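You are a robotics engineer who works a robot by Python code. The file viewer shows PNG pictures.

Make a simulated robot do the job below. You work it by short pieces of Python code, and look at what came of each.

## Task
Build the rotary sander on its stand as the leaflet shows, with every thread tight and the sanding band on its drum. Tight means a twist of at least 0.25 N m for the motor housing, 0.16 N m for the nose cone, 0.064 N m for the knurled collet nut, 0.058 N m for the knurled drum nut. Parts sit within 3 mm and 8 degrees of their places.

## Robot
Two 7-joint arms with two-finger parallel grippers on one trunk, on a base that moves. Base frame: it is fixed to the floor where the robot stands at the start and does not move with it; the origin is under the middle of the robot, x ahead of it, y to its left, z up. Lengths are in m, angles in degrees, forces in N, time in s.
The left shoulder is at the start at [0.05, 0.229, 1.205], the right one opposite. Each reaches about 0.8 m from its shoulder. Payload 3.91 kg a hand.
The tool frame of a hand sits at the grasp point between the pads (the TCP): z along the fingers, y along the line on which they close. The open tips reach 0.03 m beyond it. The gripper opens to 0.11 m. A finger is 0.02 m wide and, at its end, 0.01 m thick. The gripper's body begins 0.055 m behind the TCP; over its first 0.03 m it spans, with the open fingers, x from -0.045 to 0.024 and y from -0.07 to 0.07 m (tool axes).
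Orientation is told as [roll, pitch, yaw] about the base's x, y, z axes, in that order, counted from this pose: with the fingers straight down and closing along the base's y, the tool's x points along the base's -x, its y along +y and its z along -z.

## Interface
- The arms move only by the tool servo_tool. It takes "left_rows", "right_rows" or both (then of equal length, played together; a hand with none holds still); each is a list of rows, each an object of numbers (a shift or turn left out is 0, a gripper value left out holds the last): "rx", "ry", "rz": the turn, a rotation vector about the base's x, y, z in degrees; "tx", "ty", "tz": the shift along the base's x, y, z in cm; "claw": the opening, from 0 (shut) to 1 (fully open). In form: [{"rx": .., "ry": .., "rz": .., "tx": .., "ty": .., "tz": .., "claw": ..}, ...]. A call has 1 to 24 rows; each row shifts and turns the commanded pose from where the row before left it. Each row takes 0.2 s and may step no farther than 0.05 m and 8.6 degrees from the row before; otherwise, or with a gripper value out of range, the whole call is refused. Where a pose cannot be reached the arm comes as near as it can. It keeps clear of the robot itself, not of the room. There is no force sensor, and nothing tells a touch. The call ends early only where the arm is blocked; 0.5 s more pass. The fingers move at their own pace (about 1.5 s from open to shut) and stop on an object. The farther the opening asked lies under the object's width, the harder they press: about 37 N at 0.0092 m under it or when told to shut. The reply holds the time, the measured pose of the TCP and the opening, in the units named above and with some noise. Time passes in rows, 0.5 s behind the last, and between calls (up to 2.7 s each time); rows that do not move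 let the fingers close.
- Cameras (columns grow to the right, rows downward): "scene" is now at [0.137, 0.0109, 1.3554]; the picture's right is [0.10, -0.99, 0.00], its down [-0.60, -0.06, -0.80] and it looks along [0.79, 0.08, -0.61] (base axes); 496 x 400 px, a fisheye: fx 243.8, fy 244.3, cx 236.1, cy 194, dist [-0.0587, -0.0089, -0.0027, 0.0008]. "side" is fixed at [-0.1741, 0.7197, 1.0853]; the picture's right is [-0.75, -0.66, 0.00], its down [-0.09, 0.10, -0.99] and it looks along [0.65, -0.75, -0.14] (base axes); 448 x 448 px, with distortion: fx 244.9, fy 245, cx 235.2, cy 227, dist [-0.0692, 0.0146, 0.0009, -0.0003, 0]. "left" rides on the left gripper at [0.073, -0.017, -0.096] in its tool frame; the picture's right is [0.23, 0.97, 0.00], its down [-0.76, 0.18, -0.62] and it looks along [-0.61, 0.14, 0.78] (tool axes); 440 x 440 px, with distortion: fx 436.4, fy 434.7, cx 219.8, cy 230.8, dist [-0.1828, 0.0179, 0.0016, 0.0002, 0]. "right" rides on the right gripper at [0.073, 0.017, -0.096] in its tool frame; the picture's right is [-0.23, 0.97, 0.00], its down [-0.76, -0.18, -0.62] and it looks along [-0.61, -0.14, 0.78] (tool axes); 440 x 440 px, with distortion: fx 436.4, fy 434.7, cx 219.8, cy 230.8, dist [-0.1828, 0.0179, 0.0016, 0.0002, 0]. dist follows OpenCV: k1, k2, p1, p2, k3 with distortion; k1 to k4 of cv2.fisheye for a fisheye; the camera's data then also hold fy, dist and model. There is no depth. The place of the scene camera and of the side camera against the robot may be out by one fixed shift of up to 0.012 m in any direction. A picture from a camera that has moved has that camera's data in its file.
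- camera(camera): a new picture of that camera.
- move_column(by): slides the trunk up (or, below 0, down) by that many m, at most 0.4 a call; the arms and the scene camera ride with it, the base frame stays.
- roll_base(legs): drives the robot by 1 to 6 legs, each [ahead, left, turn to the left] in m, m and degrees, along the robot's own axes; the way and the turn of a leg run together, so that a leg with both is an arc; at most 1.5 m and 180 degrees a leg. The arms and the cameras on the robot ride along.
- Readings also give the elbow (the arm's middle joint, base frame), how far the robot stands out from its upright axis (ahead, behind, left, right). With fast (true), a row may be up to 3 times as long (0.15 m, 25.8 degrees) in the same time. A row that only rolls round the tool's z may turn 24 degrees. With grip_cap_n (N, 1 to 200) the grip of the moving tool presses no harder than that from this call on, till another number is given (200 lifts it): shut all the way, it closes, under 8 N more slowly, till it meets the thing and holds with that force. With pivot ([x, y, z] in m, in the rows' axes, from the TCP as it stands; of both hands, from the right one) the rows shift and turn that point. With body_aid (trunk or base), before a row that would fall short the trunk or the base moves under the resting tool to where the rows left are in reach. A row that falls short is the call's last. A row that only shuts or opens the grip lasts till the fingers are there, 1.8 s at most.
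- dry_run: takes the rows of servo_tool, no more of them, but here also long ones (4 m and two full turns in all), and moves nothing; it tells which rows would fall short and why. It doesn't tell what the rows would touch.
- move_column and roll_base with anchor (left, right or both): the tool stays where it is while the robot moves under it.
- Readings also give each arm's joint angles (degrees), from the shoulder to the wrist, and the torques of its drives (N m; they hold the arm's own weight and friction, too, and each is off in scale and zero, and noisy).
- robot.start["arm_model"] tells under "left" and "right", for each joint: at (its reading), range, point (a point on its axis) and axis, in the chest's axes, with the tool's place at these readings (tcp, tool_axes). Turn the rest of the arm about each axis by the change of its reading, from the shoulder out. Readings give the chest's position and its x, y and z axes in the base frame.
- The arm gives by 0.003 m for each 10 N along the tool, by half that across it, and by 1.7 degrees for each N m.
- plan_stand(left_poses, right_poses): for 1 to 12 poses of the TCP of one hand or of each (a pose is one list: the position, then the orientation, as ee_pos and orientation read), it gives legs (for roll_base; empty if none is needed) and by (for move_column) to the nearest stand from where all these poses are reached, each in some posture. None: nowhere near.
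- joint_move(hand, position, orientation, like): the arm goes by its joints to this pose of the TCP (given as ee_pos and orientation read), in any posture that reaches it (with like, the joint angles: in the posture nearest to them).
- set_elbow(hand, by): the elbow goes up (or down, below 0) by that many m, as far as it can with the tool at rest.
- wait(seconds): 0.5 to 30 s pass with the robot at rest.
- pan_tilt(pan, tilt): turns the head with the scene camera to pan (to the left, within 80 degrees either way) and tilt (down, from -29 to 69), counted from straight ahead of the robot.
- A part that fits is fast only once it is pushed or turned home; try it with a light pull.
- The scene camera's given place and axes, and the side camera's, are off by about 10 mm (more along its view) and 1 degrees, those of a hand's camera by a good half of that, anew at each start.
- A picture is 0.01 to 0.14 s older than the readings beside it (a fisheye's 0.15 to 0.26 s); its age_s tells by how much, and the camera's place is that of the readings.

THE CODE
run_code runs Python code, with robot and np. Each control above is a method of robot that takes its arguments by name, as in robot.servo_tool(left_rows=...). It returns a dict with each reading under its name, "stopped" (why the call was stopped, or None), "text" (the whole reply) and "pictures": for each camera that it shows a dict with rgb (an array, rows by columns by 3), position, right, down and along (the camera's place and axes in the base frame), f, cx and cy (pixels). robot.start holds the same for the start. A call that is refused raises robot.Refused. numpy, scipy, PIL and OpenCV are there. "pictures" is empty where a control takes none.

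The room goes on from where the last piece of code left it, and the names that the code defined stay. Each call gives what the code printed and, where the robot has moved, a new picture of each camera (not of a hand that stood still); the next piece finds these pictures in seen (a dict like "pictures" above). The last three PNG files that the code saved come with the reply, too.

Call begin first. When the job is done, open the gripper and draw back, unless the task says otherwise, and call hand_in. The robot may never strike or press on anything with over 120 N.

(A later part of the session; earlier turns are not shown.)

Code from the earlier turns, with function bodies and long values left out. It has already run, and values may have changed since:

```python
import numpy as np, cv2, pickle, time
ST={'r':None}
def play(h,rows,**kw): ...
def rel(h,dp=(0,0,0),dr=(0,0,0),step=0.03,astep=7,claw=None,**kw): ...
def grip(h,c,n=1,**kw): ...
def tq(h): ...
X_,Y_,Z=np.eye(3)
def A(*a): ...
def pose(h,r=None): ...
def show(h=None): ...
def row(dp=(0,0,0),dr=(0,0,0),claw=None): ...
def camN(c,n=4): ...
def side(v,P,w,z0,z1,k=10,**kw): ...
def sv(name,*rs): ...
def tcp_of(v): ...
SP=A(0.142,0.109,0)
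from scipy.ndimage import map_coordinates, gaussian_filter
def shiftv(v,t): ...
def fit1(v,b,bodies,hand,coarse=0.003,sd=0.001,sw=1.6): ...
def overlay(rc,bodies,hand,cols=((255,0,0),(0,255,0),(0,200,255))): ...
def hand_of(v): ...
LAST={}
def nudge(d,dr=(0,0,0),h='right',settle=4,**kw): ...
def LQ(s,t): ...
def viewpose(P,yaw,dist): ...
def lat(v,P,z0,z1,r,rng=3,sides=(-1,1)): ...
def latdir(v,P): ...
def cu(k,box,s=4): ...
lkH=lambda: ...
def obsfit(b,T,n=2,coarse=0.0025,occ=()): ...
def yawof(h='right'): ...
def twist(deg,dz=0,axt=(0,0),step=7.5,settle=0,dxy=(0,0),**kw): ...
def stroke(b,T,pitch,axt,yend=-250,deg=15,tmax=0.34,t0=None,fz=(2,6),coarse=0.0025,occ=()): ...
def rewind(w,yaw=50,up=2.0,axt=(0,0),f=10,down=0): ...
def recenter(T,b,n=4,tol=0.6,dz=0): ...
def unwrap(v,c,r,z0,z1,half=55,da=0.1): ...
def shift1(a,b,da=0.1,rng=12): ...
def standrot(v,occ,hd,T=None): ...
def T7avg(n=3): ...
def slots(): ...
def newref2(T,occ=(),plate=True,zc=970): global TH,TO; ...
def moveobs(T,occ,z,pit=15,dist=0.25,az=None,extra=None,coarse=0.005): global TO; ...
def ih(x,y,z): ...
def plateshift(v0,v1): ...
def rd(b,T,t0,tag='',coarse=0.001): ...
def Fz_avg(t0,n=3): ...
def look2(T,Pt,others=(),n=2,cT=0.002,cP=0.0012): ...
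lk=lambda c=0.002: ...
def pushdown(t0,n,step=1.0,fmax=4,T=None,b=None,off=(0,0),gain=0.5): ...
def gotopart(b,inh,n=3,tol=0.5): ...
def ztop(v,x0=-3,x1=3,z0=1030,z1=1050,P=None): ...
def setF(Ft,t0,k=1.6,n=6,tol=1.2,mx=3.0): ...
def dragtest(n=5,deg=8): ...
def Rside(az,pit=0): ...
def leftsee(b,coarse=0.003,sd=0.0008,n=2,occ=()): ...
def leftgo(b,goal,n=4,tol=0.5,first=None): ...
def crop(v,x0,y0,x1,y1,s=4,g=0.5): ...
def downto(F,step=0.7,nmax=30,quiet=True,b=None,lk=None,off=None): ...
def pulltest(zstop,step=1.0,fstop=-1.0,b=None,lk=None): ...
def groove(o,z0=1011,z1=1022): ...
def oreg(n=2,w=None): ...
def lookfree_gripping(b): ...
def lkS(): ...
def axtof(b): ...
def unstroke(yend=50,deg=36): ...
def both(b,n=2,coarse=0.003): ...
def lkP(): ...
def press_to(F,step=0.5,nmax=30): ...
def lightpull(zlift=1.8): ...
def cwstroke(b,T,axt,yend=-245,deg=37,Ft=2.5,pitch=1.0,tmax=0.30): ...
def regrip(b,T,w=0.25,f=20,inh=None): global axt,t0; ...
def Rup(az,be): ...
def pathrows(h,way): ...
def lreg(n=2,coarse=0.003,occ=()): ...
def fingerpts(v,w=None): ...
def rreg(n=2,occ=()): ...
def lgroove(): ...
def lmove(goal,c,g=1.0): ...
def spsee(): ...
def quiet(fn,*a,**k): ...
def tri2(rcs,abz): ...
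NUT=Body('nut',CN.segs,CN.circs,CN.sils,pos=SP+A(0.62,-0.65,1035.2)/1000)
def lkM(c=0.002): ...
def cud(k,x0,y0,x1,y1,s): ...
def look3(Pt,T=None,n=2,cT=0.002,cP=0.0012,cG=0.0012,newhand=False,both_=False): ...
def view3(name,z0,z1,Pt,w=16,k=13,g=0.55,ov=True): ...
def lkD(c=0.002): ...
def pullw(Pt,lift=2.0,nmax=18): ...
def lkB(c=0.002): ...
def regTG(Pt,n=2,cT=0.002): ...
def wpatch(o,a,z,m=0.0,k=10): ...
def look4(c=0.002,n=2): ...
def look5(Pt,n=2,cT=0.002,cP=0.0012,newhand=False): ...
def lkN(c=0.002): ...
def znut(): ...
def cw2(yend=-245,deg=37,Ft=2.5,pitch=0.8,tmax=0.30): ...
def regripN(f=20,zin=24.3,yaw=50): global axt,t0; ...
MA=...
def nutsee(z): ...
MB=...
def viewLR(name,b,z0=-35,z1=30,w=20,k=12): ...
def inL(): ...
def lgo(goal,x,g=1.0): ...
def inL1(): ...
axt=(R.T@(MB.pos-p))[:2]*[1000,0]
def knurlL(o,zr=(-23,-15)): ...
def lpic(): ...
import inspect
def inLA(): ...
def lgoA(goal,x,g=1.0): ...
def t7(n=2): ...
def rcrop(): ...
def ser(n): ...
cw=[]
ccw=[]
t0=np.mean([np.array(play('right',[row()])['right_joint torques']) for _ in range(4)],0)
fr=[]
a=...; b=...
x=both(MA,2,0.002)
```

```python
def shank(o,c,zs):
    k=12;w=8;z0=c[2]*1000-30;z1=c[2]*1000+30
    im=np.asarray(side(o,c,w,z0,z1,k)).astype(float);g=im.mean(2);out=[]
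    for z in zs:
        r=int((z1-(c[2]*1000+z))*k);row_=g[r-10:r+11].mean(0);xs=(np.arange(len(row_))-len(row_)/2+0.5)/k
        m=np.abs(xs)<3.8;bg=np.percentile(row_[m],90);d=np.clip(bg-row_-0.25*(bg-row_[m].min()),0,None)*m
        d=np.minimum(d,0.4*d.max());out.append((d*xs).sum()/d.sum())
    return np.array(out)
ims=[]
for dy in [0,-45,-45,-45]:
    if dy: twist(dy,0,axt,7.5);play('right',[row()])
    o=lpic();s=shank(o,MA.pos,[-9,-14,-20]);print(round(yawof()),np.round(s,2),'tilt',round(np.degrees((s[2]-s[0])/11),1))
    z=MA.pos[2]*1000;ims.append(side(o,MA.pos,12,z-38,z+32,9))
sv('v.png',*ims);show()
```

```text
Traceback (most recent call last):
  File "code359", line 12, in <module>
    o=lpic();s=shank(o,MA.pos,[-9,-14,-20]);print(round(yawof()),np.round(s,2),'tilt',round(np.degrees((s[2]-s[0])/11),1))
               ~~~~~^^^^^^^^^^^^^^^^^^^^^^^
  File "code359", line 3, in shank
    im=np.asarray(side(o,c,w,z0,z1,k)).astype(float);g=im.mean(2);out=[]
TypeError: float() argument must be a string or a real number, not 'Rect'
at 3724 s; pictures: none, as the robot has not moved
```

```python
o=lpic();r_=side(o,MA.pos,8,1040,1090,12);print(type(r_),[a for a in dir(r_) if not a.startswith('__')],{k:(type(v),getattr(v,'shape',None)) for k,v in vars(r_).items()})
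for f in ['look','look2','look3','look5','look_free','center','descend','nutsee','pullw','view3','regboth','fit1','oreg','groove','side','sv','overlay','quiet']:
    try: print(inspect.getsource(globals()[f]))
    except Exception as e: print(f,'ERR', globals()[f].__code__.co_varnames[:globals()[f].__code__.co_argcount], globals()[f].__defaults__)
print(MA.circs,NUT.circs,NUT.pos,MB.circs)
```

```text
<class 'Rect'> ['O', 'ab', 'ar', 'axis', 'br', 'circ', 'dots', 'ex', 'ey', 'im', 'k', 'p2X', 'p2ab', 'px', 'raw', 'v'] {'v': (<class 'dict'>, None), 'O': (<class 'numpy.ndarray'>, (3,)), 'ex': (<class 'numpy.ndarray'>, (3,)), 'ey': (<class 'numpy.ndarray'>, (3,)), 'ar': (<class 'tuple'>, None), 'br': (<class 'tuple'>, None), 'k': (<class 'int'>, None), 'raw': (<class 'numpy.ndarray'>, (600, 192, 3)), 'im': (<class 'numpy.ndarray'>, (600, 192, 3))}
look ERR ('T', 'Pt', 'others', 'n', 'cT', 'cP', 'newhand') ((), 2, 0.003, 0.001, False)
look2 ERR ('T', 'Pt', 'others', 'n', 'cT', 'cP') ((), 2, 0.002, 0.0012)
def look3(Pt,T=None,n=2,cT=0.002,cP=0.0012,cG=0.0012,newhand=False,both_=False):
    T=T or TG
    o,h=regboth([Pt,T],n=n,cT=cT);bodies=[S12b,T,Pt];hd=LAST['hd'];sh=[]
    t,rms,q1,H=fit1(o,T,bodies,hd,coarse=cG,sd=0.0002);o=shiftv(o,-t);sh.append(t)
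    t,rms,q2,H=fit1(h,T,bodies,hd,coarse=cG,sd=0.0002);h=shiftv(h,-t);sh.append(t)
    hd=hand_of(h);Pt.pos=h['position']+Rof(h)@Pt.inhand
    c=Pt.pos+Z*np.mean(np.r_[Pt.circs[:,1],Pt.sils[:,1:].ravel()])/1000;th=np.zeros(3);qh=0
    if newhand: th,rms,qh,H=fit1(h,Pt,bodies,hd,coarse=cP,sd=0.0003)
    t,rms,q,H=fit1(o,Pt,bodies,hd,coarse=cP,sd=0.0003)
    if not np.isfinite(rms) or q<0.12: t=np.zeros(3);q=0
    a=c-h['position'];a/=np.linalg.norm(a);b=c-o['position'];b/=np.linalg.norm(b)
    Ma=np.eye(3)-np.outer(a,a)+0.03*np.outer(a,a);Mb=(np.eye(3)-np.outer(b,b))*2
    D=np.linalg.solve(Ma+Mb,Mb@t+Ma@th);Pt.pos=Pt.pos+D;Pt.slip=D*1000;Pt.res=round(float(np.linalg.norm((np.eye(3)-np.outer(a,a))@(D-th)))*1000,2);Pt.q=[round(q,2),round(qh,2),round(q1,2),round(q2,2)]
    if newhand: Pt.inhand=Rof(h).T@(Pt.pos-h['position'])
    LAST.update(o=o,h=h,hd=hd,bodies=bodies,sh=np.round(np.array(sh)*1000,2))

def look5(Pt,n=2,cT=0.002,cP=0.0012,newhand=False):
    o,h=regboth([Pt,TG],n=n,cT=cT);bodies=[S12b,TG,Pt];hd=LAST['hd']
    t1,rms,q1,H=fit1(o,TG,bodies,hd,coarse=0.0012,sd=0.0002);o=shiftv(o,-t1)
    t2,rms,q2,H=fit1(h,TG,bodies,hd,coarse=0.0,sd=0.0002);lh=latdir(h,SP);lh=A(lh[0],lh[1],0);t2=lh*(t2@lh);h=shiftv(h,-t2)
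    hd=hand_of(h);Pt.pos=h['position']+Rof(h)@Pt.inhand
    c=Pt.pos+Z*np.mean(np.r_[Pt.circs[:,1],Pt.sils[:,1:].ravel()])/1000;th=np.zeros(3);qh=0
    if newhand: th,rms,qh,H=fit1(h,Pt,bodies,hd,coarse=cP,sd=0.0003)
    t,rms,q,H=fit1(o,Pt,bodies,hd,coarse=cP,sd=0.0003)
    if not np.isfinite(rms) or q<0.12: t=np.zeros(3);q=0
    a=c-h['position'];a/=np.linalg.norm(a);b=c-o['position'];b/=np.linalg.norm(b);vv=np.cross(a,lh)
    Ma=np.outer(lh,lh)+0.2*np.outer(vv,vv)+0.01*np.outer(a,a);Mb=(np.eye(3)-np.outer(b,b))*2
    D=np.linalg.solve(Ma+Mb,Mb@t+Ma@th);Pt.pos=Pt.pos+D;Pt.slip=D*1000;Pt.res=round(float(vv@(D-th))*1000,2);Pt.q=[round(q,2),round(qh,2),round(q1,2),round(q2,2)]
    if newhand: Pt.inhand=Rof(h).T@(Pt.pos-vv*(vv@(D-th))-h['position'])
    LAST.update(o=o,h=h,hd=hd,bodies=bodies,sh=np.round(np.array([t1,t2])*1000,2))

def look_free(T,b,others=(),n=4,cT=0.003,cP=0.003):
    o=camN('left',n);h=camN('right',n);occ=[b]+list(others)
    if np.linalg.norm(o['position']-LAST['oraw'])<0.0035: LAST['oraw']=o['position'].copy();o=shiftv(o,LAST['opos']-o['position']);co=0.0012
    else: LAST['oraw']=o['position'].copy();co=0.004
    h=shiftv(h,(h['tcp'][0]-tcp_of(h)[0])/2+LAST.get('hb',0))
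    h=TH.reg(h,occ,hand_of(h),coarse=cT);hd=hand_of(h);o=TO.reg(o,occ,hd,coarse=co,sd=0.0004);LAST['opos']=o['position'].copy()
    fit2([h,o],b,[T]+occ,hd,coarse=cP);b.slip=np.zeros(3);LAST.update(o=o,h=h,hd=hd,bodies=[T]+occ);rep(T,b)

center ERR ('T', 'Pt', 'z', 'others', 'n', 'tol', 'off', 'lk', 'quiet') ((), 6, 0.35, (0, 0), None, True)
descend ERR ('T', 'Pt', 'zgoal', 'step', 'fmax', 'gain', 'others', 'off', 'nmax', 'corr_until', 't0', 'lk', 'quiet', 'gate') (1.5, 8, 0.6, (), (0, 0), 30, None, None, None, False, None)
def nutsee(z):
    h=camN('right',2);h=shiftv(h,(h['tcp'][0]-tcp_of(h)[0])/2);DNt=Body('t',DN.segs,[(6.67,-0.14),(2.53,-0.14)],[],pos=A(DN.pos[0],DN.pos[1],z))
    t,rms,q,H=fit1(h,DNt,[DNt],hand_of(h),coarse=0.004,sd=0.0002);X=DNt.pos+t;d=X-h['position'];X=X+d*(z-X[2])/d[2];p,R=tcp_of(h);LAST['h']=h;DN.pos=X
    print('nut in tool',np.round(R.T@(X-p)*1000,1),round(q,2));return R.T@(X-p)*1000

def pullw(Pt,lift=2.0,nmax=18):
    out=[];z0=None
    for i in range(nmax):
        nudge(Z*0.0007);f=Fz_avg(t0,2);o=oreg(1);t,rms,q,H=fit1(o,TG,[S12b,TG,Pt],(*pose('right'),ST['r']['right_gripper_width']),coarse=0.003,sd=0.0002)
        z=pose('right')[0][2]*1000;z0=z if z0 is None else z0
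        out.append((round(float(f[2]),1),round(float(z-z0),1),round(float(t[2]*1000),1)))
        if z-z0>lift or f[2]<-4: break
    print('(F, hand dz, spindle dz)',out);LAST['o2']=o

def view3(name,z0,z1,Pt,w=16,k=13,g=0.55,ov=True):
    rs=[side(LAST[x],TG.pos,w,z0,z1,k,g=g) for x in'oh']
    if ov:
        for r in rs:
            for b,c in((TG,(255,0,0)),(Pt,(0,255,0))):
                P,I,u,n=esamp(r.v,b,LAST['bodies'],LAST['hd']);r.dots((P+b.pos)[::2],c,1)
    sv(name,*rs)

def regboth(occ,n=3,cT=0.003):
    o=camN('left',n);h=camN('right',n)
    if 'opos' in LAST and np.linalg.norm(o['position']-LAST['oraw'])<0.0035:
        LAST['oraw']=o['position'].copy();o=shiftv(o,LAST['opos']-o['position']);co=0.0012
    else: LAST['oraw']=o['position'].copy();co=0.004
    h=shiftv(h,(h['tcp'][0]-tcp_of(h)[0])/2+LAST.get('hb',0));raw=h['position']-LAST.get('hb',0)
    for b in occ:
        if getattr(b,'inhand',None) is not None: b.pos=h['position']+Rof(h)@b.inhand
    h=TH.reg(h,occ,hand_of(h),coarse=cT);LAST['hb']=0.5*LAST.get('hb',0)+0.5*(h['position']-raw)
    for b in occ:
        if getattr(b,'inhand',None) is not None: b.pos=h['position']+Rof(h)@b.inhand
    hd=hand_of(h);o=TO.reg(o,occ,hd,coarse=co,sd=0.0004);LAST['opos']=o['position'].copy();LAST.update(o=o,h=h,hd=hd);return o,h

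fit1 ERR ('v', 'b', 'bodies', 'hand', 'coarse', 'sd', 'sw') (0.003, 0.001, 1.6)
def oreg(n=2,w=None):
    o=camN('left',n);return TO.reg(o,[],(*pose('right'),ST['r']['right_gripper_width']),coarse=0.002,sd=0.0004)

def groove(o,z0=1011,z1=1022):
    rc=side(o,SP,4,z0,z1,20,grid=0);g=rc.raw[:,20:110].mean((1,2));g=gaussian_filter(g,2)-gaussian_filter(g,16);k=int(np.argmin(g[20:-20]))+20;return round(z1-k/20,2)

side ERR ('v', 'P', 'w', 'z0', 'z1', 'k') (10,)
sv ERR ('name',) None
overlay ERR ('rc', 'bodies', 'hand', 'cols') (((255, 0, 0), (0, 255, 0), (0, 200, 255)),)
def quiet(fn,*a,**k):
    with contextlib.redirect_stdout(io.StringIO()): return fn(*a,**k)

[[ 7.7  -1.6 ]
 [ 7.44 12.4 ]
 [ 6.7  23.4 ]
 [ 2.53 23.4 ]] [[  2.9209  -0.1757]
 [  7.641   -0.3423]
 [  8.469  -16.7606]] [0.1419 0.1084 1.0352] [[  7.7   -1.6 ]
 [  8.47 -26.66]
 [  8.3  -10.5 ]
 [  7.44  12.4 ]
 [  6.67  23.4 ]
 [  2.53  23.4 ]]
at 3724 s; pictures: none, as the robot has not moved
```

```python
def shank(o,c,zs):
    k=12;w=8;z0=c[2]*1000-30;z1=c[2]*1000+30
    im=side(o,c,w,z0,z1,k).raw.astype(float);g=im.mean(2);out=[]
    for z in zs:
        r=int((z1-(c[2]*1000+z))*k);row_=g[r-10:r+11].mean(0);xs=(np.arange(len(row_))-len(row_)/2+0.5)/k
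        m=np.abs(xs)<4.2;bg=np.percentile(row_[m],90);d=np.clip(bg-row_-0.25*(bg-row_[m].min()),0,None)*m
        d=np.minimum(d,0.4*d.max());out.append((d*xs).sum()/d.sum())
    return np.array(out)
ims=[]
for dy in [0,-45,-45,-45]:
    if dy: twist(dy,0,axt,7.5);play('right',[row()])
    o=lpic();s=shank(o,MA.pos,[-9,-14,-20]);print(round(yawof()),np.round(s,2),'tilt',round(np.degrees((s[2]-s[0])/11),1))
    z=MA.pos[2]*1000;ims.append(side(o,MA.pos,12,z-38,z+32,9))
sv('v.png',*ims);show()
```

```text
-100 [-0.11 -0.04  0.01] tilt 0.6
-55 [-0.12 -0.16 -0.16] tilt -0.2
-10 [0.36 0.29 0.24] tilt -0.6
35 [0.29 0.22 0.15] tilt -0.7
left [ 119.3  102.6 1057.4] [-44.6 -89.6 -20.6] w 0.0329 q [  7  12  -7 120  80 -59 -48] el [-0.11 -0.23  0.9 ]
right [ 138.6  109.9 1111.8] [ 0.2  0.1 35. ] w 0.0127 q [  97    6  -81   81  -84  100 -139] el [0.42 0.02 1.25]
at 3729 s; pictures: scene, right, side, v.png
```

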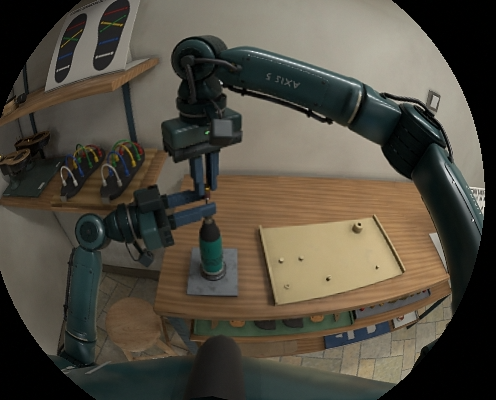

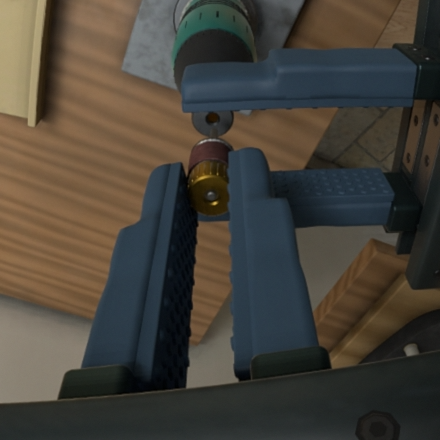

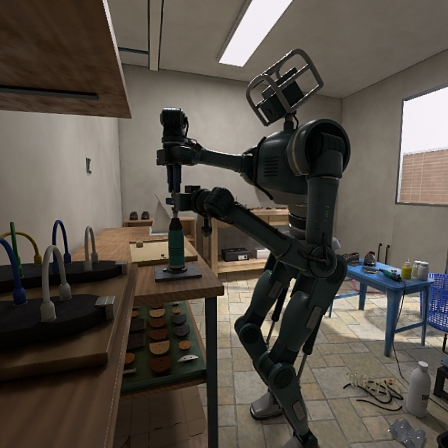

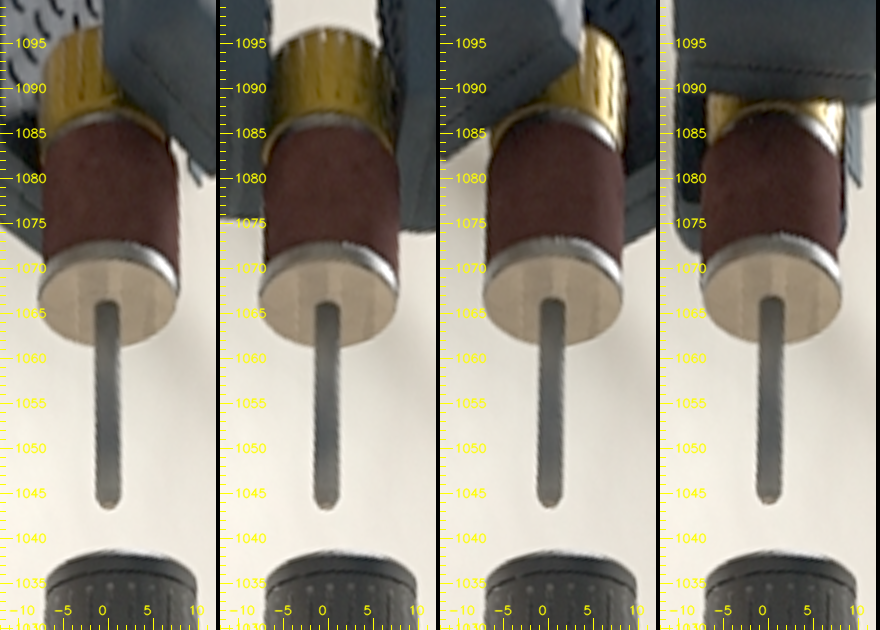

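```python
rel('left',-Z*0.022,step=0.006);play('left',[row()]*2)
def off2(n=2,cM=0.002):
    o=camN('left',n);h=camN('right',n);o=shiftv(o,(o['tcp'][0]-tcp_of(o)[0])/2);h=shiftv(h,(h['tcp'][0]-tcp_of(h)[0])/2)
    rows_=[];y=[];qs=[];dz=None
    for v in(o,h):
        hd=hand_of(v)
        tN,rms,qN,H=fit1(v,NUT,[NUT,MA],hd,coarse=0.003,sd=0.0005);v2=shiftv(v,-tN)
        tM,rms,qM,H=fit1(v2,MA,[MA,NUT],hand_of(v2),coarse=cM,sd=0.0005)
        l=latdir(v2,SP);l=A(l[0],l[1],0);rows_.append(l[:2]);y.append((MA.pos+tM-NUT.pos)@l);qs+= [round(qN,2),round(qM,2)]
        if v is o: LAST['lo']=v2;to=tM
        else: LAST['lh']=v2
    d=np.linalg.solve(np.array(rows_),np.array(y))
    # height: ray of the left camera at the found place
    o=LAST['lo'];X=MA.pos+to+Z*0.003;a=X-o['position'];Pxy=NUT.pos[:2]+d;s=((Pxy-o['position'][:2])@a[:2])/(a[:2]@a[:2]);z=(o['position']+a*s)[2]-0.003
    MA.pos=A(Pxy[0],Pxy[1],z);print('off',np.round(d*1000,2),'flange top',round(z*1000,1),qs);return d
def v2(name='v.png',z0=1010,z1=1095,w=16,k=9):
    sv(name,overlay(side(LAST['lo'],NUT.pos,w,z0,z1,k),[NUT,MA],hand_of(LAST['lo'])),overlay(side(LAST['lh'],NUT.pos,w,z0,z1,k),[NUT,MA],hand_of(LAST['lh'])))
d=off2(cM=0.003);d=off2();v2()
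```

```text
off [-0.58  0.85] flange top 1068.0 [0.59, 0.43, 0.37, 0.36]
off [-0.94  0.62] flange top 1067.6 [0.6, 0.43, 0.38, 0.33]
at 3731 s; pictures: scene, left, side, v.png
```

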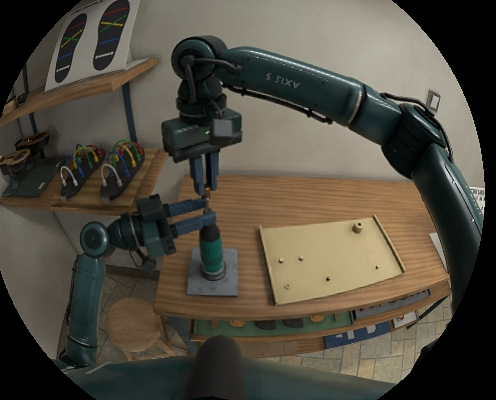

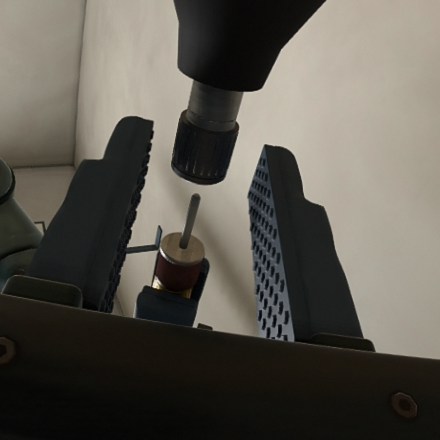

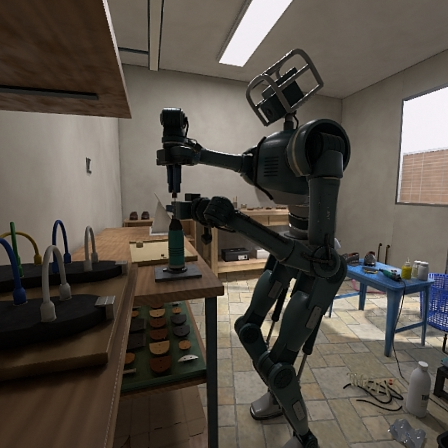

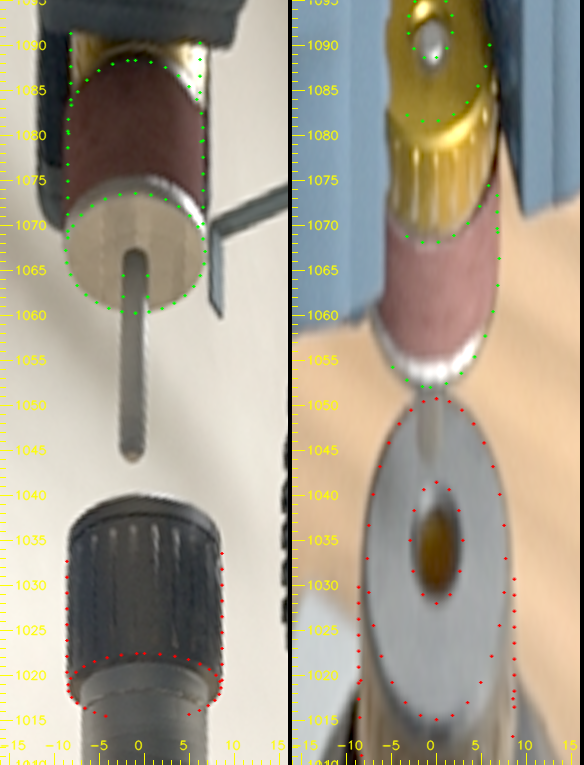

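```python
for i in range(5):
    if np.abs(d).max()<0.0004: break
    nudge(A(-d[0],-d[1],0)*0.8);MA.pos[:2]-=d*0.8;d=off2()
t0=np.mean([np.array(play('right',[row()])['right_joint torques']) for _ in range(4)],0)
def down(zg,step=2.0,fmax=3.5,g=0.5):
    global d
    for i in range(25):
        s=min(step,MA.pos[2]*1000-zg)
        if s<0.3: break
        nudge(A(-d[0]*g,-d[1]*g,-s/1000),settle=2);MA.pos[2]-=s/1000;d=off2(1);f=Fz_avg(t0,1);print('    F',np.round(f,1),'tcp',round(pose('right')[0][2]*1000,1))
        if f[2]>fmax: break
down(1052)
v2()
```

```text
off [-0.95 -0.37] flange top 1067.5 [0.62, 0.44, 0.38, 0.29]
off [-0.02 -0.35] flange top 1067.3 [0.62, 0.43, 0.38, 0.33]
off [0.   0.69] flange top 1065.0 [0.61, 0.44, 0.4, 0.31]
    F [ 0.4  0.1 -0.5] tcp 1109.4
off [0.01 0.66] flange top 1063.1 [0.62, 0.4, 0.4, 0.32]
    F [-1.2  0.5 -0.2] tcp 1107.0
off [0.06 0.66] flange top 1061.0 [0.61, 0.44, 0.31, 0.31]
    F [-0.3  0.  -0. ] tcp 1106.5
off [-0.02 -0.41] flange top 1058.8 [0.61, 0.43, 0.35, 0.28]
    F [ 0.1 -0.6 -0.4] tcp 1102.1
off [ 0.08 -0.36] flange top 1056.8 [0.6, 0.41, 0.39, 0.27]
    F [-0.2 -0.5 -0.2] tcp 1100.8
off [ 0.02 -0.32] flange top 1055.6 [0.61, 0.42, 0.4, 0.3]
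    F [-0.5  0.1 -0. ] tcp 1100.6
off [-0.52 -0.08] flange top 1053.4 [0.59, 0.43, 0.42, 0.28]
    F [-0.8  0.4  0.4] tcp 1097.8
off [-0.57 -0.06] flange top 1051.8 [0.59, 0.43, 0.4, 0.27]
    F [-0.7  0.5 -0.3] tcp 1096.4
at 3742 s; pictures: scene, right, side, v.png
```

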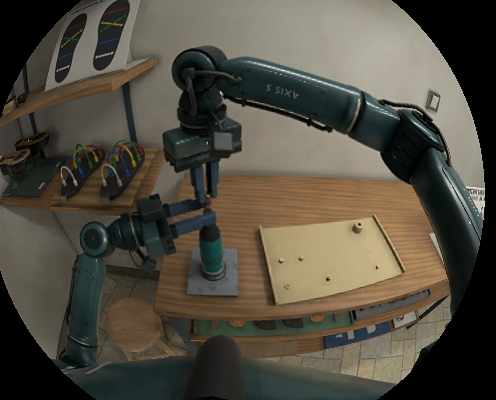

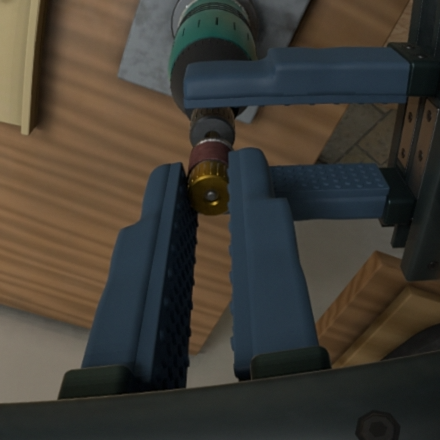

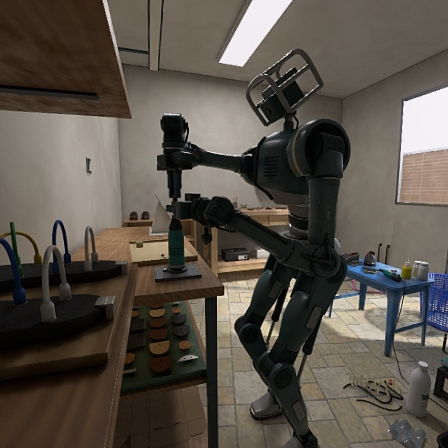

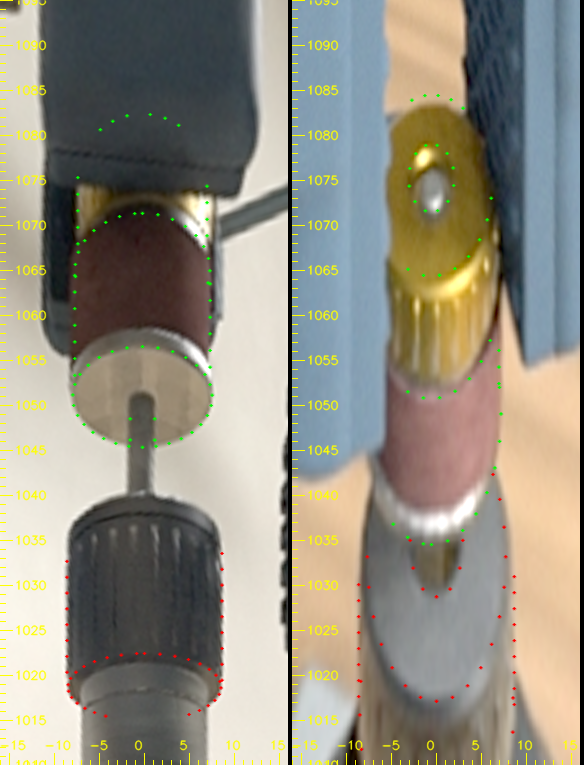

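```python
down(1040,step=1.0,fmax=5,g=0.3)
v2()
```

```text
off [0.27 0.21] flange top 1050.9 [0.59, 0.41, 0.44, 0.29]
    F [ 0.1 -0.4 -0.4] tcp 1094.5
off [0.14 0.2 ] flange top 1049.4 [0.61, 0.42, 0.45, 0.37]
    F [ 0.1 -0.3 -0.2] tcp 1093.1
off [-0.    0.12] flange top 1048.1 [0.6, 0.43, 0.4, 0.3]
    F [-0.7  0.4 -0.3] tcp 1091.8
off [0.29 0.29] flange top 1047.2 [0.61, 0.43, 0.38, 0.29]
    F [-0.2  0.6  0.1] tcp 1091.1
off [0.34 0.35] flange top 1047.3 [0.6, 0.42, 0.38, 0.33]
    F [ 0.5  0.  -0.1] tcp 1091.2
off [ 1.15 -0.22] flange top 1045.6 [0.58, 0.39, 0.34, 0.31]
    F [ 1.5 -0.3 -0.6] tcp 1089.9
off [ 1.   -0.24] flange top 1045.7 [0.58, 0.38, 0.35, 0.35]
    F [-1.1  0.9  0.7] tcp 1088.2
off [-0.38 -0.48] flange top 1044.2 [0.57, 0.39, 0.44, 0.29]
    F [ 0.2  0.2 -0.2] tcp 1088.1
off [-0.14 -0.18] flange top 1043.5 [0.55, 0.39, 0.34, 0.32]
    F [ 0.1 -0.1 -0.1] tcp 1087.4
off [-0.5  -0.34] flange top 1043.9 [0.57, 0.43, 0.34, 0.32]
    F [-0.3  0.5  0.4] tcp 1086.0
off [-0.52 -0.35] flange top 1043.7 [0.6, 0.4, 0.31, 0.31]
    F [-0.3  0.1  2.5] tcp 1085.9
off [-0.24 -0.23] flange top 1043.6 [0.58, 0.41, 0.32, 0.29]
    F [ 0.1 -0.1  3.9] tcp 1085.5
off [-0.43 -0.34] flange top 1043.3 [0.58, 0.41, 0.28, 0.27]
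    F [-0.4  0.2  5.7] tcp 1085.4
at 3756 s; pictures: scene, right, side, v.png
```

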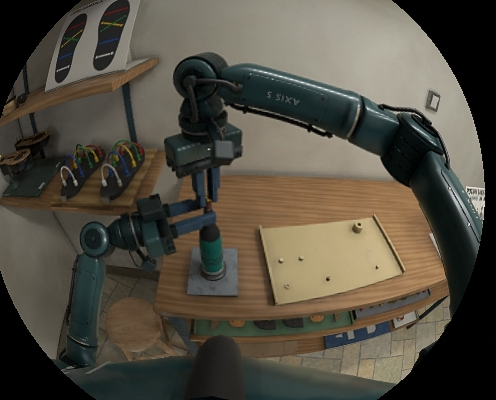

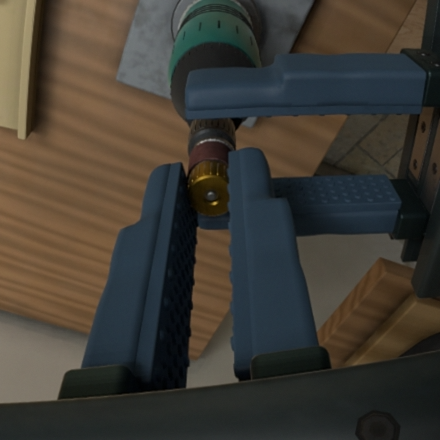

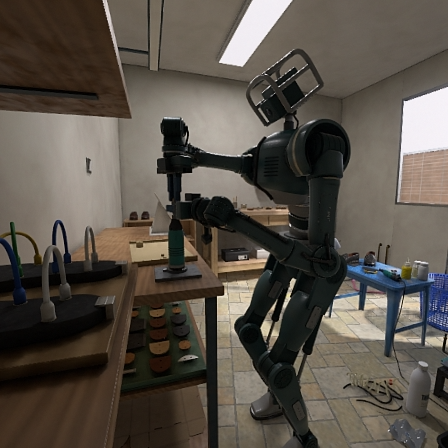

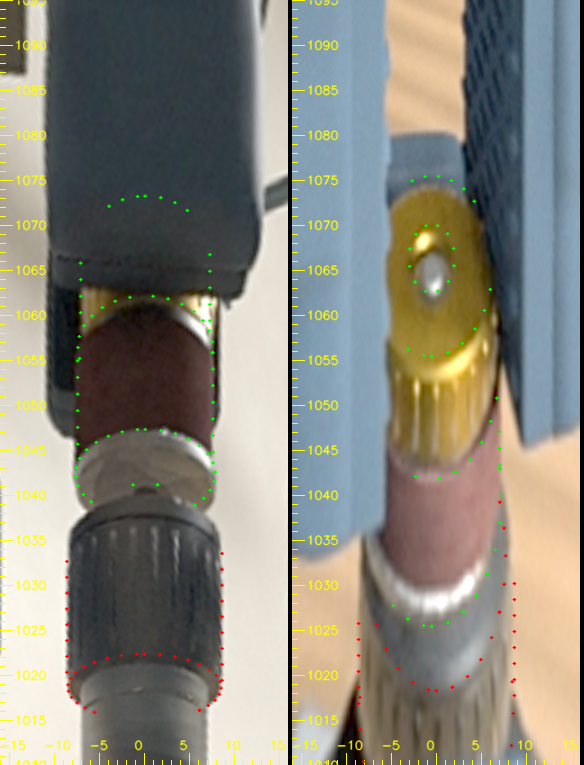

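```python
def edges(o,ref=None):
    rc=side(o,NUT.pos,2.0,995,1070,20,grid=0);g=gaussian_filter(rc.raw.mean((1,2)),2);return 1070-np.arange(len(g))/20,g
o_ref=LAST['lo'];Oraw=lpic()
def lfix(n=1):
    o=camN('left',n);return shiftv(o,o_ref['position']-o['position'])
def zshift(g,g0,zs,z0,z1,mx=7):
    m=np.where((zs>z0)&(zs<z1))[0];best=[]
    a=np.gradient(g0)[m];G=np.gradient(g)
    for s in range(-int(mx*20),int(mx*20)):
        mm=m-s
        if mm.min()<0 or mm.max()>=len(G): best.append(-1);continue
        b=G[mm];best.append(a@b/np.linalg.norm(a)/np.linalg.norm(b))
    k=int(np.argmax(best));return round((k-int(mx*20))/20,2),round(best[k],2)
zs,g0=edges(lfix(2));ims=[side(lfix(1),NUT.pos,12,1000,1070,9)]
for i in range(14):
    nudge(Z*0.0007,settle=2);f=Fz_avg(t0,2);o=lfix(1);zs,g=edges(o)
    sN=zshift(g,g0,zs,1015,1025);sM=zshift(g,g0,zs,1044.5,1064)
    print(i,np.round(f,1),'tcp',round(pose('right')[0][2]*1000,1),'nut',sN,'mandrel',sM)
    if sN[0]>1.2 or f[2]<-3.5 or sM[0]>5.5: break
ims.append(side(lfix(2),NUT.pos,12,1000,1070,9));sv('v.png',*ims)
```

```text
0 [0.1 0.  5.2] tcp 1085.3 nut (-0.2, np.float32(0.88)) mandrel (-0.65, np.float32(0.94))
1 [0.3 0.2 3.9] tcp 1085.4 nut (-0.25, np.float32(0.97)) mandrel (-0.5, np.float32(0.97))
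2 [0.1 0.6 2.5] tcp 1085.9 nut (0.3, np.float32(0.94)) mandrel (0.4, np.float32(0.96))
3 [0.4 0.1 0.6] tcp 1086.0 nut (0.4, np.float32(0.96)) mandrel (0.7, np.float32(0.99))
4 [-0.3  0.5 -0.2] tcp 1086.8 nut (0.65, np.float32(0.94)) mandrel (2.15, np.float32(0.96))
5 [0.6 0.2 0.2] tcp 1088.0 nut (0.5, np.float32(0.92)) mandrel (2.65, np.float32(0.89))
6 [ 0.5 -0.  -0.1] tcp 1089.3 nut (0.5, np.float32(0.95)) mandrel (3.65, np.float32(0.89))
7 [ 1.   0.  -0.3] tcp 1090.2 nut (0.6, np.float32(0.96)) mandrel (4.65, np.float32(0.82))
8 [-0.3  0.6 -0.1] tcp 1090.1 nut (0.6, np.float32(0.95)) mandrel (4.65, np.float32(0.81))
9 [0.7 0.3 0.1] tcp 1090.9 nut (0.6, np.float32(0.96)) mandrel (5.6, np.float32(0.75))
at 3769 s; pictures: scene, right, side, v.png
```

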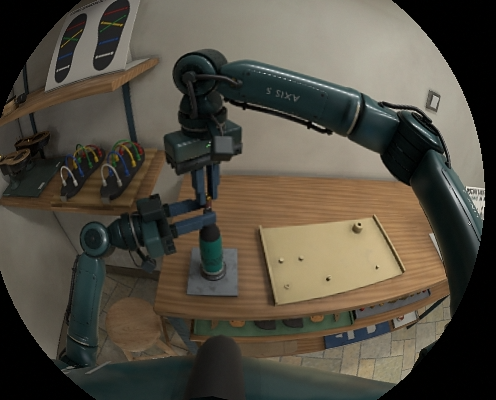

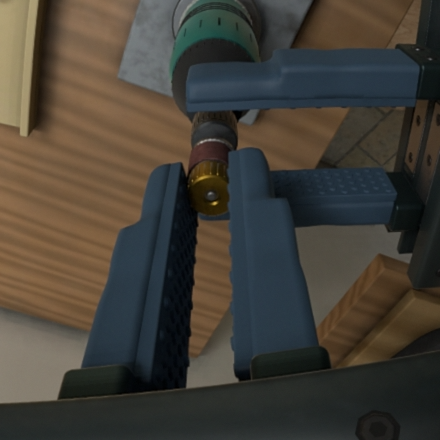

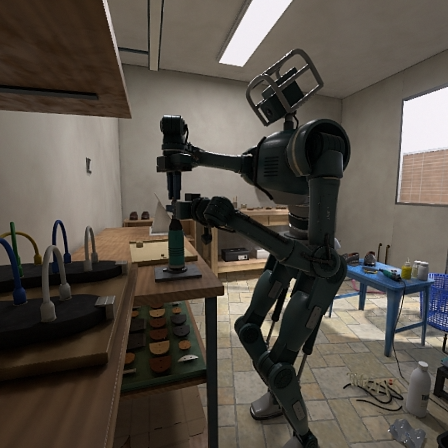

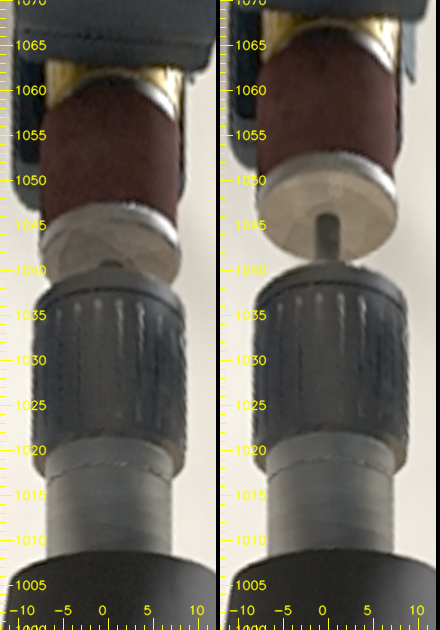

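```python
def pushtest(F,lift=5.0):
    out=[]
    for i in range(30):
        nudge(-Z*0.001,settle=1);f=Fz_avg(t0,1);out.append(round(f[2],1))
        if f[2]>F: break
    play('right',[row()]*4);print('push',[float(x) for x in out],np.round(Fz_avg(t0,2),1),'tcp',round(pose('right')[0][2]*1000,1))
    return easetest(lift)
def easetest(lift=5.0):
    out=[]
    for i in range(30):
        nudge(Z*0.001,settle=1);f=Fz_avg(t0,1);o=lfix(1);zs,g=edges(o)
        sN=zshift(g,g0,zs,1015,1025)[0];sM=zshift(g,g0,zs,1044.5,1064)[0];out.append((round(float(f[2]),1),sN,sM))
        if sN>1.4 or f[2]<-3.5 or sM>lift: break
    print('(F,nut,mandrel)',out);return sN>1.4
print(pushtest(10))
sv('v.png',side(lfix(2),NUT.pos,12,1000,1070,9))
```

```text
push [-0.1, -0.3, 0.0, 0.2, 0.4, 2.0, 2.5, 5.6, 7.3, 8.7, 10.1] [ 0.4  0.2 10.3] tcp 1085.2
(F,nut,mandrel) [(10.3, -0.05, -0.7), (8.6, -0.35, -1.25), (7.3, -0.35, -1.2), (5.6, -0.25, -1.15), (2.7, 0.0, -0.65), (0.4, 0.3, -0.1), (0.1, 0.75, 0.75), (-0.4, 0.55, 2.05), (-0.2, 0.55, 3.1), (-0.1, 0.55, 4.25), (-0.3, 0.4, 4.85), (-0.9, 0.65, 4.35), (-0.1, 0.45, 4.9), (-0.1, 0.55, 6.05)]
False
at 3791 s; pictures: scene, side, v.png
```

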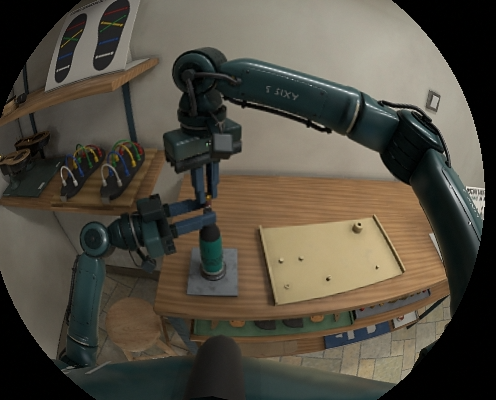

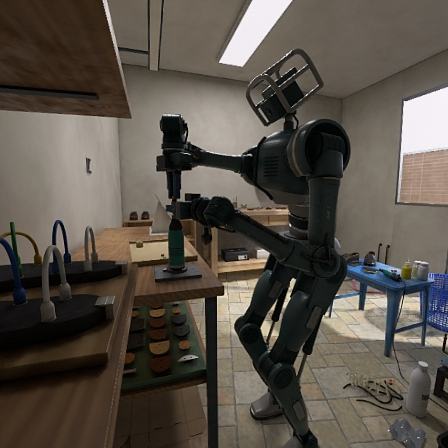

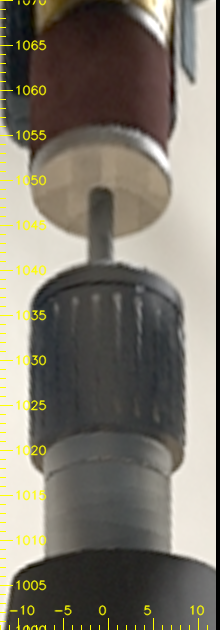

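```python
for i in range(20):
    nudge(-Z*0.001,settle=1);f=Fz_avg(t0,1)
    if f[2]>4: break
ims=[side(lfix(1),NUT.pos,10,1002,1052,7)]
for i in range(8):
    twist(22,0,axt,5.5);f=Fz_avg(t0,2)
    if f[2]<3 or f[2]>7: setF(4.5,t0,n=2)
    print(round(yawof()),np.round(f,1),np.round(pose('right')[0]*1000,1));ims.append(side(lfix(1),NUT.pos,10,1002,1052,7))
sv('v.png',*ims)
```

```text
13 [-0.5  0.4  5.3] [ 139.5  110.6 1086.5]
-9 [-0.2  0.2  5.2] [ 139.5  111.1 1086.5]
-31 [ 0.7 -0.5  5.3] [ 140.8  110.6 1086.8]
-53 [-0.6  0.1  5.6] [ 140.5  111.4 1085.7]
-75 [-0.5 -0.1  3.8] [ 141.3  110.8 1086.7]
-97 [ 1.  -0.9  4.8] [ 141.2  110.7 1086.6]
-119 [-0.1 -0.4  5.7] [ 141.7  110.6 1086.6]
-141 [ 0.  -0.8  3.5] [ 142.4  109.2 1086.1]
at 3813 s; pictures: scene, right, side, v.png
```

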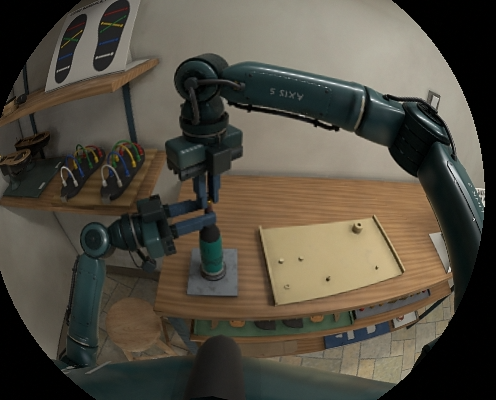

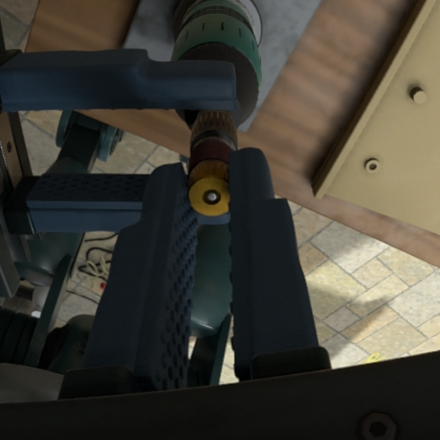

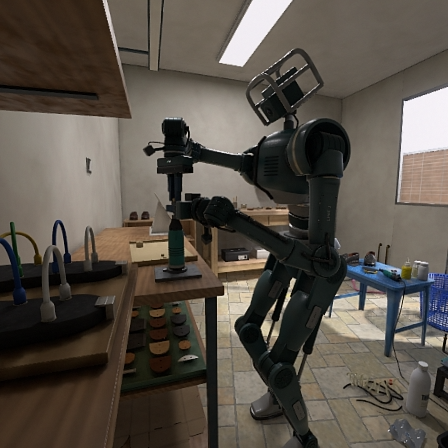

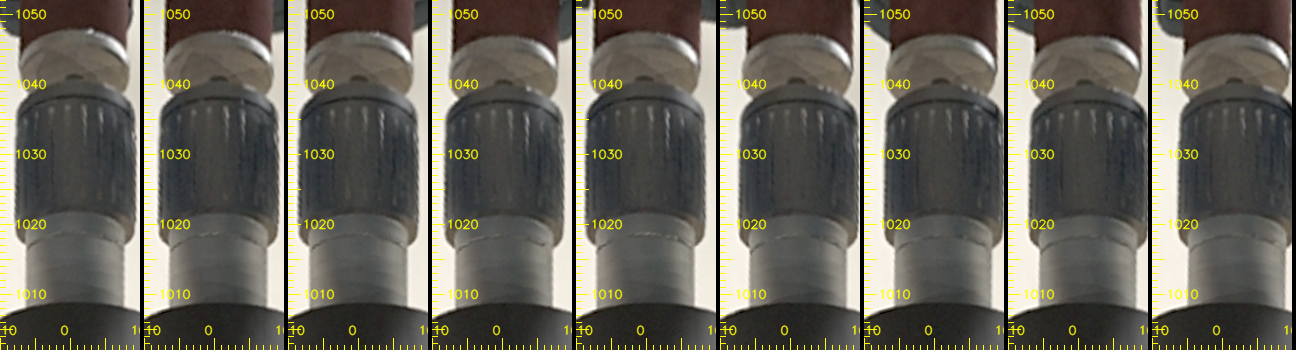

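```python
def nutlat(o):
    t,rms,q,H=fit1(o,NUT,[NUT,MA],hand_of(o),coarse=0.003,sd=0.0005);l=latdir(o,SP);return float(t[:2]@A(l[0],l[1]))*1000
l=latdir(o_ref,SP);lL=A(l[0],l[1],0);print(lL,nutlat(lfix(1)))
nudge(-lL*0.0015);print(nutlat(lfix(1)))
ims=[side(lfix(1),NUT.pos,12,1002,1052,7)]
for i in range(5):
    twist(22,0,axt,5.5);f=Fz_avg(t0,2)
    if f[2]<3 or f[2]>7: setF(4.5,t0,n=2)
    o=lfix(1);e=nutlat(o);print(round(yawof()),np.round(f,1),np.round(pose('right')[0]*1000,1),round(e,1));ims.append(side(o,NUT.pos,12,1002,1052,7))
    if abs(e)>1: nudge(-lL*e*0.0007)
print(easetest())
ims.append(side(lfix(1),NUT.pos,12,1002,1052,7))
sv('v.png',*ims)
```

```text
[ 0.4952 -0.8688  0.    ] 2.2195063147628753
0.5618645605215482
-163 [ 1.  -1.4  5.1] [ 140.5  110.4 1086.5] 0.4
-185 [-0.1 -1.6  3.5] [ 141.2  110.3 1086.6] 0.9
-207 [ 0.8 -1.8  3.4] [ 140.1  111.  1086.8] 1.5
-229 [ 0.  -2.5  5.2] [ 138.3  110.7 1084.6] -0.4
-251 [ 1.1 -3.2  5.4] [ 138.6  111.8 1086.5] -0.5
(F,nut,mandrel) [(4.0, 0.35, 0.2), (2.3, 0.25, 0.05), (0.1, 0.25, 0.05), (-1.0, 0.4, 1.05), (-0.7, 0.4, 2.45), (-0.6, 0.6, 3.9), (-0.8, 0.65, 4.9), (-0.4, 0.65, 4.9), (-0.6, 0.7, 4.95), (-0.0, 0.65, 4.85), (-0.6, 0.7, -3.2), (-0.4, 0.7, -2.25), (-0.6, 0.45, -2.0), (-0.4, 0.45, -2.0), (-0.8, 0.45, -0.35), (-0.7, 0.6, 1.0), (-0.7, 0.6, 2.45), (-0.4, 0.6, 3.3), (-0.6, 0.95, -2.2), (-0.6, 0.65, -1.55), (-0.3, 0.65, -1.5), (-0.7, 0.65, -0.65), (-0.7, 0.65, 0.45), (-0.8, 0.65, 0.75), (-0.7, 0.7, -5.0), (-1.0, 0.65, -5.1), (-0.5, 0.65, -4.85), (-0.8, 0.65, -4.7), (-0.3, 0.65, -3.25), (-0.4, 0.65, -2.45)]
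False
at 3849 s; pictures: scene, right, side, v.png
```

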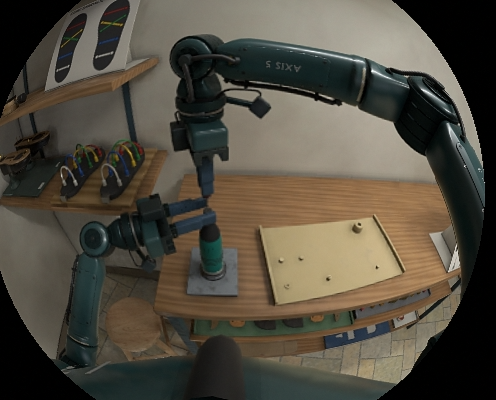

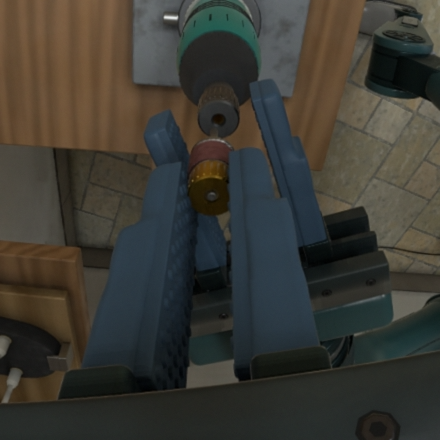

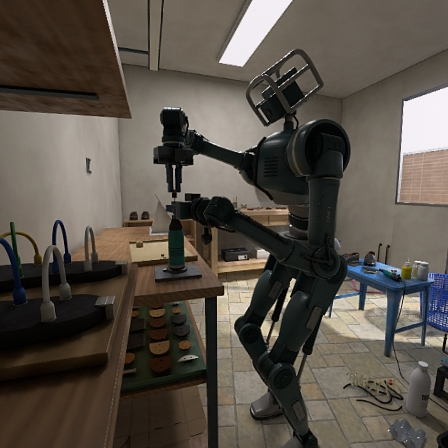

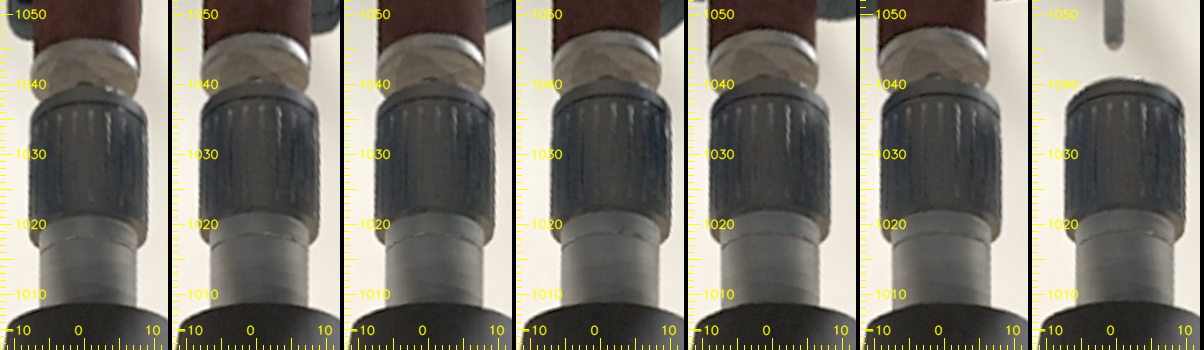

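```python
rel('left',pose('left')[1]@A(0,0,-0.038),step=0.01);play('left',[row()]*2)
twist(-151,0,axt,7.5);play('right',[row()]*2)
MA.pos=A(NUT.pos[0],NUT.pos[1],pose('right')[0][2]-0.0437)
d=off2(cM=0.004);d=off2();v2();show()
```

```text
off [0.05 2.41] flange top 1069.8 [0.73, 0.42, 0.52, 0.5]
off [0.02 2.42] flange top 1069.8 [0.73, 0.41, 0.51, 0.48]
left [  82.1   86.5 1035.5] [-43.8 -89.7 -21.5] w 0.0329 q [  1  15  -1 120  88 -60 -55] el [-0.13 -0.26  0.9 ]
right [ 140.9  112.2 1113.8] [   0.1    0.1 -100. ] w 0.0127 q [100   6 -84  81 -82  98  -5] el [0.43 0.02 1.26]
at 3856 s; pictures: scene, right, left, side, v.png
```

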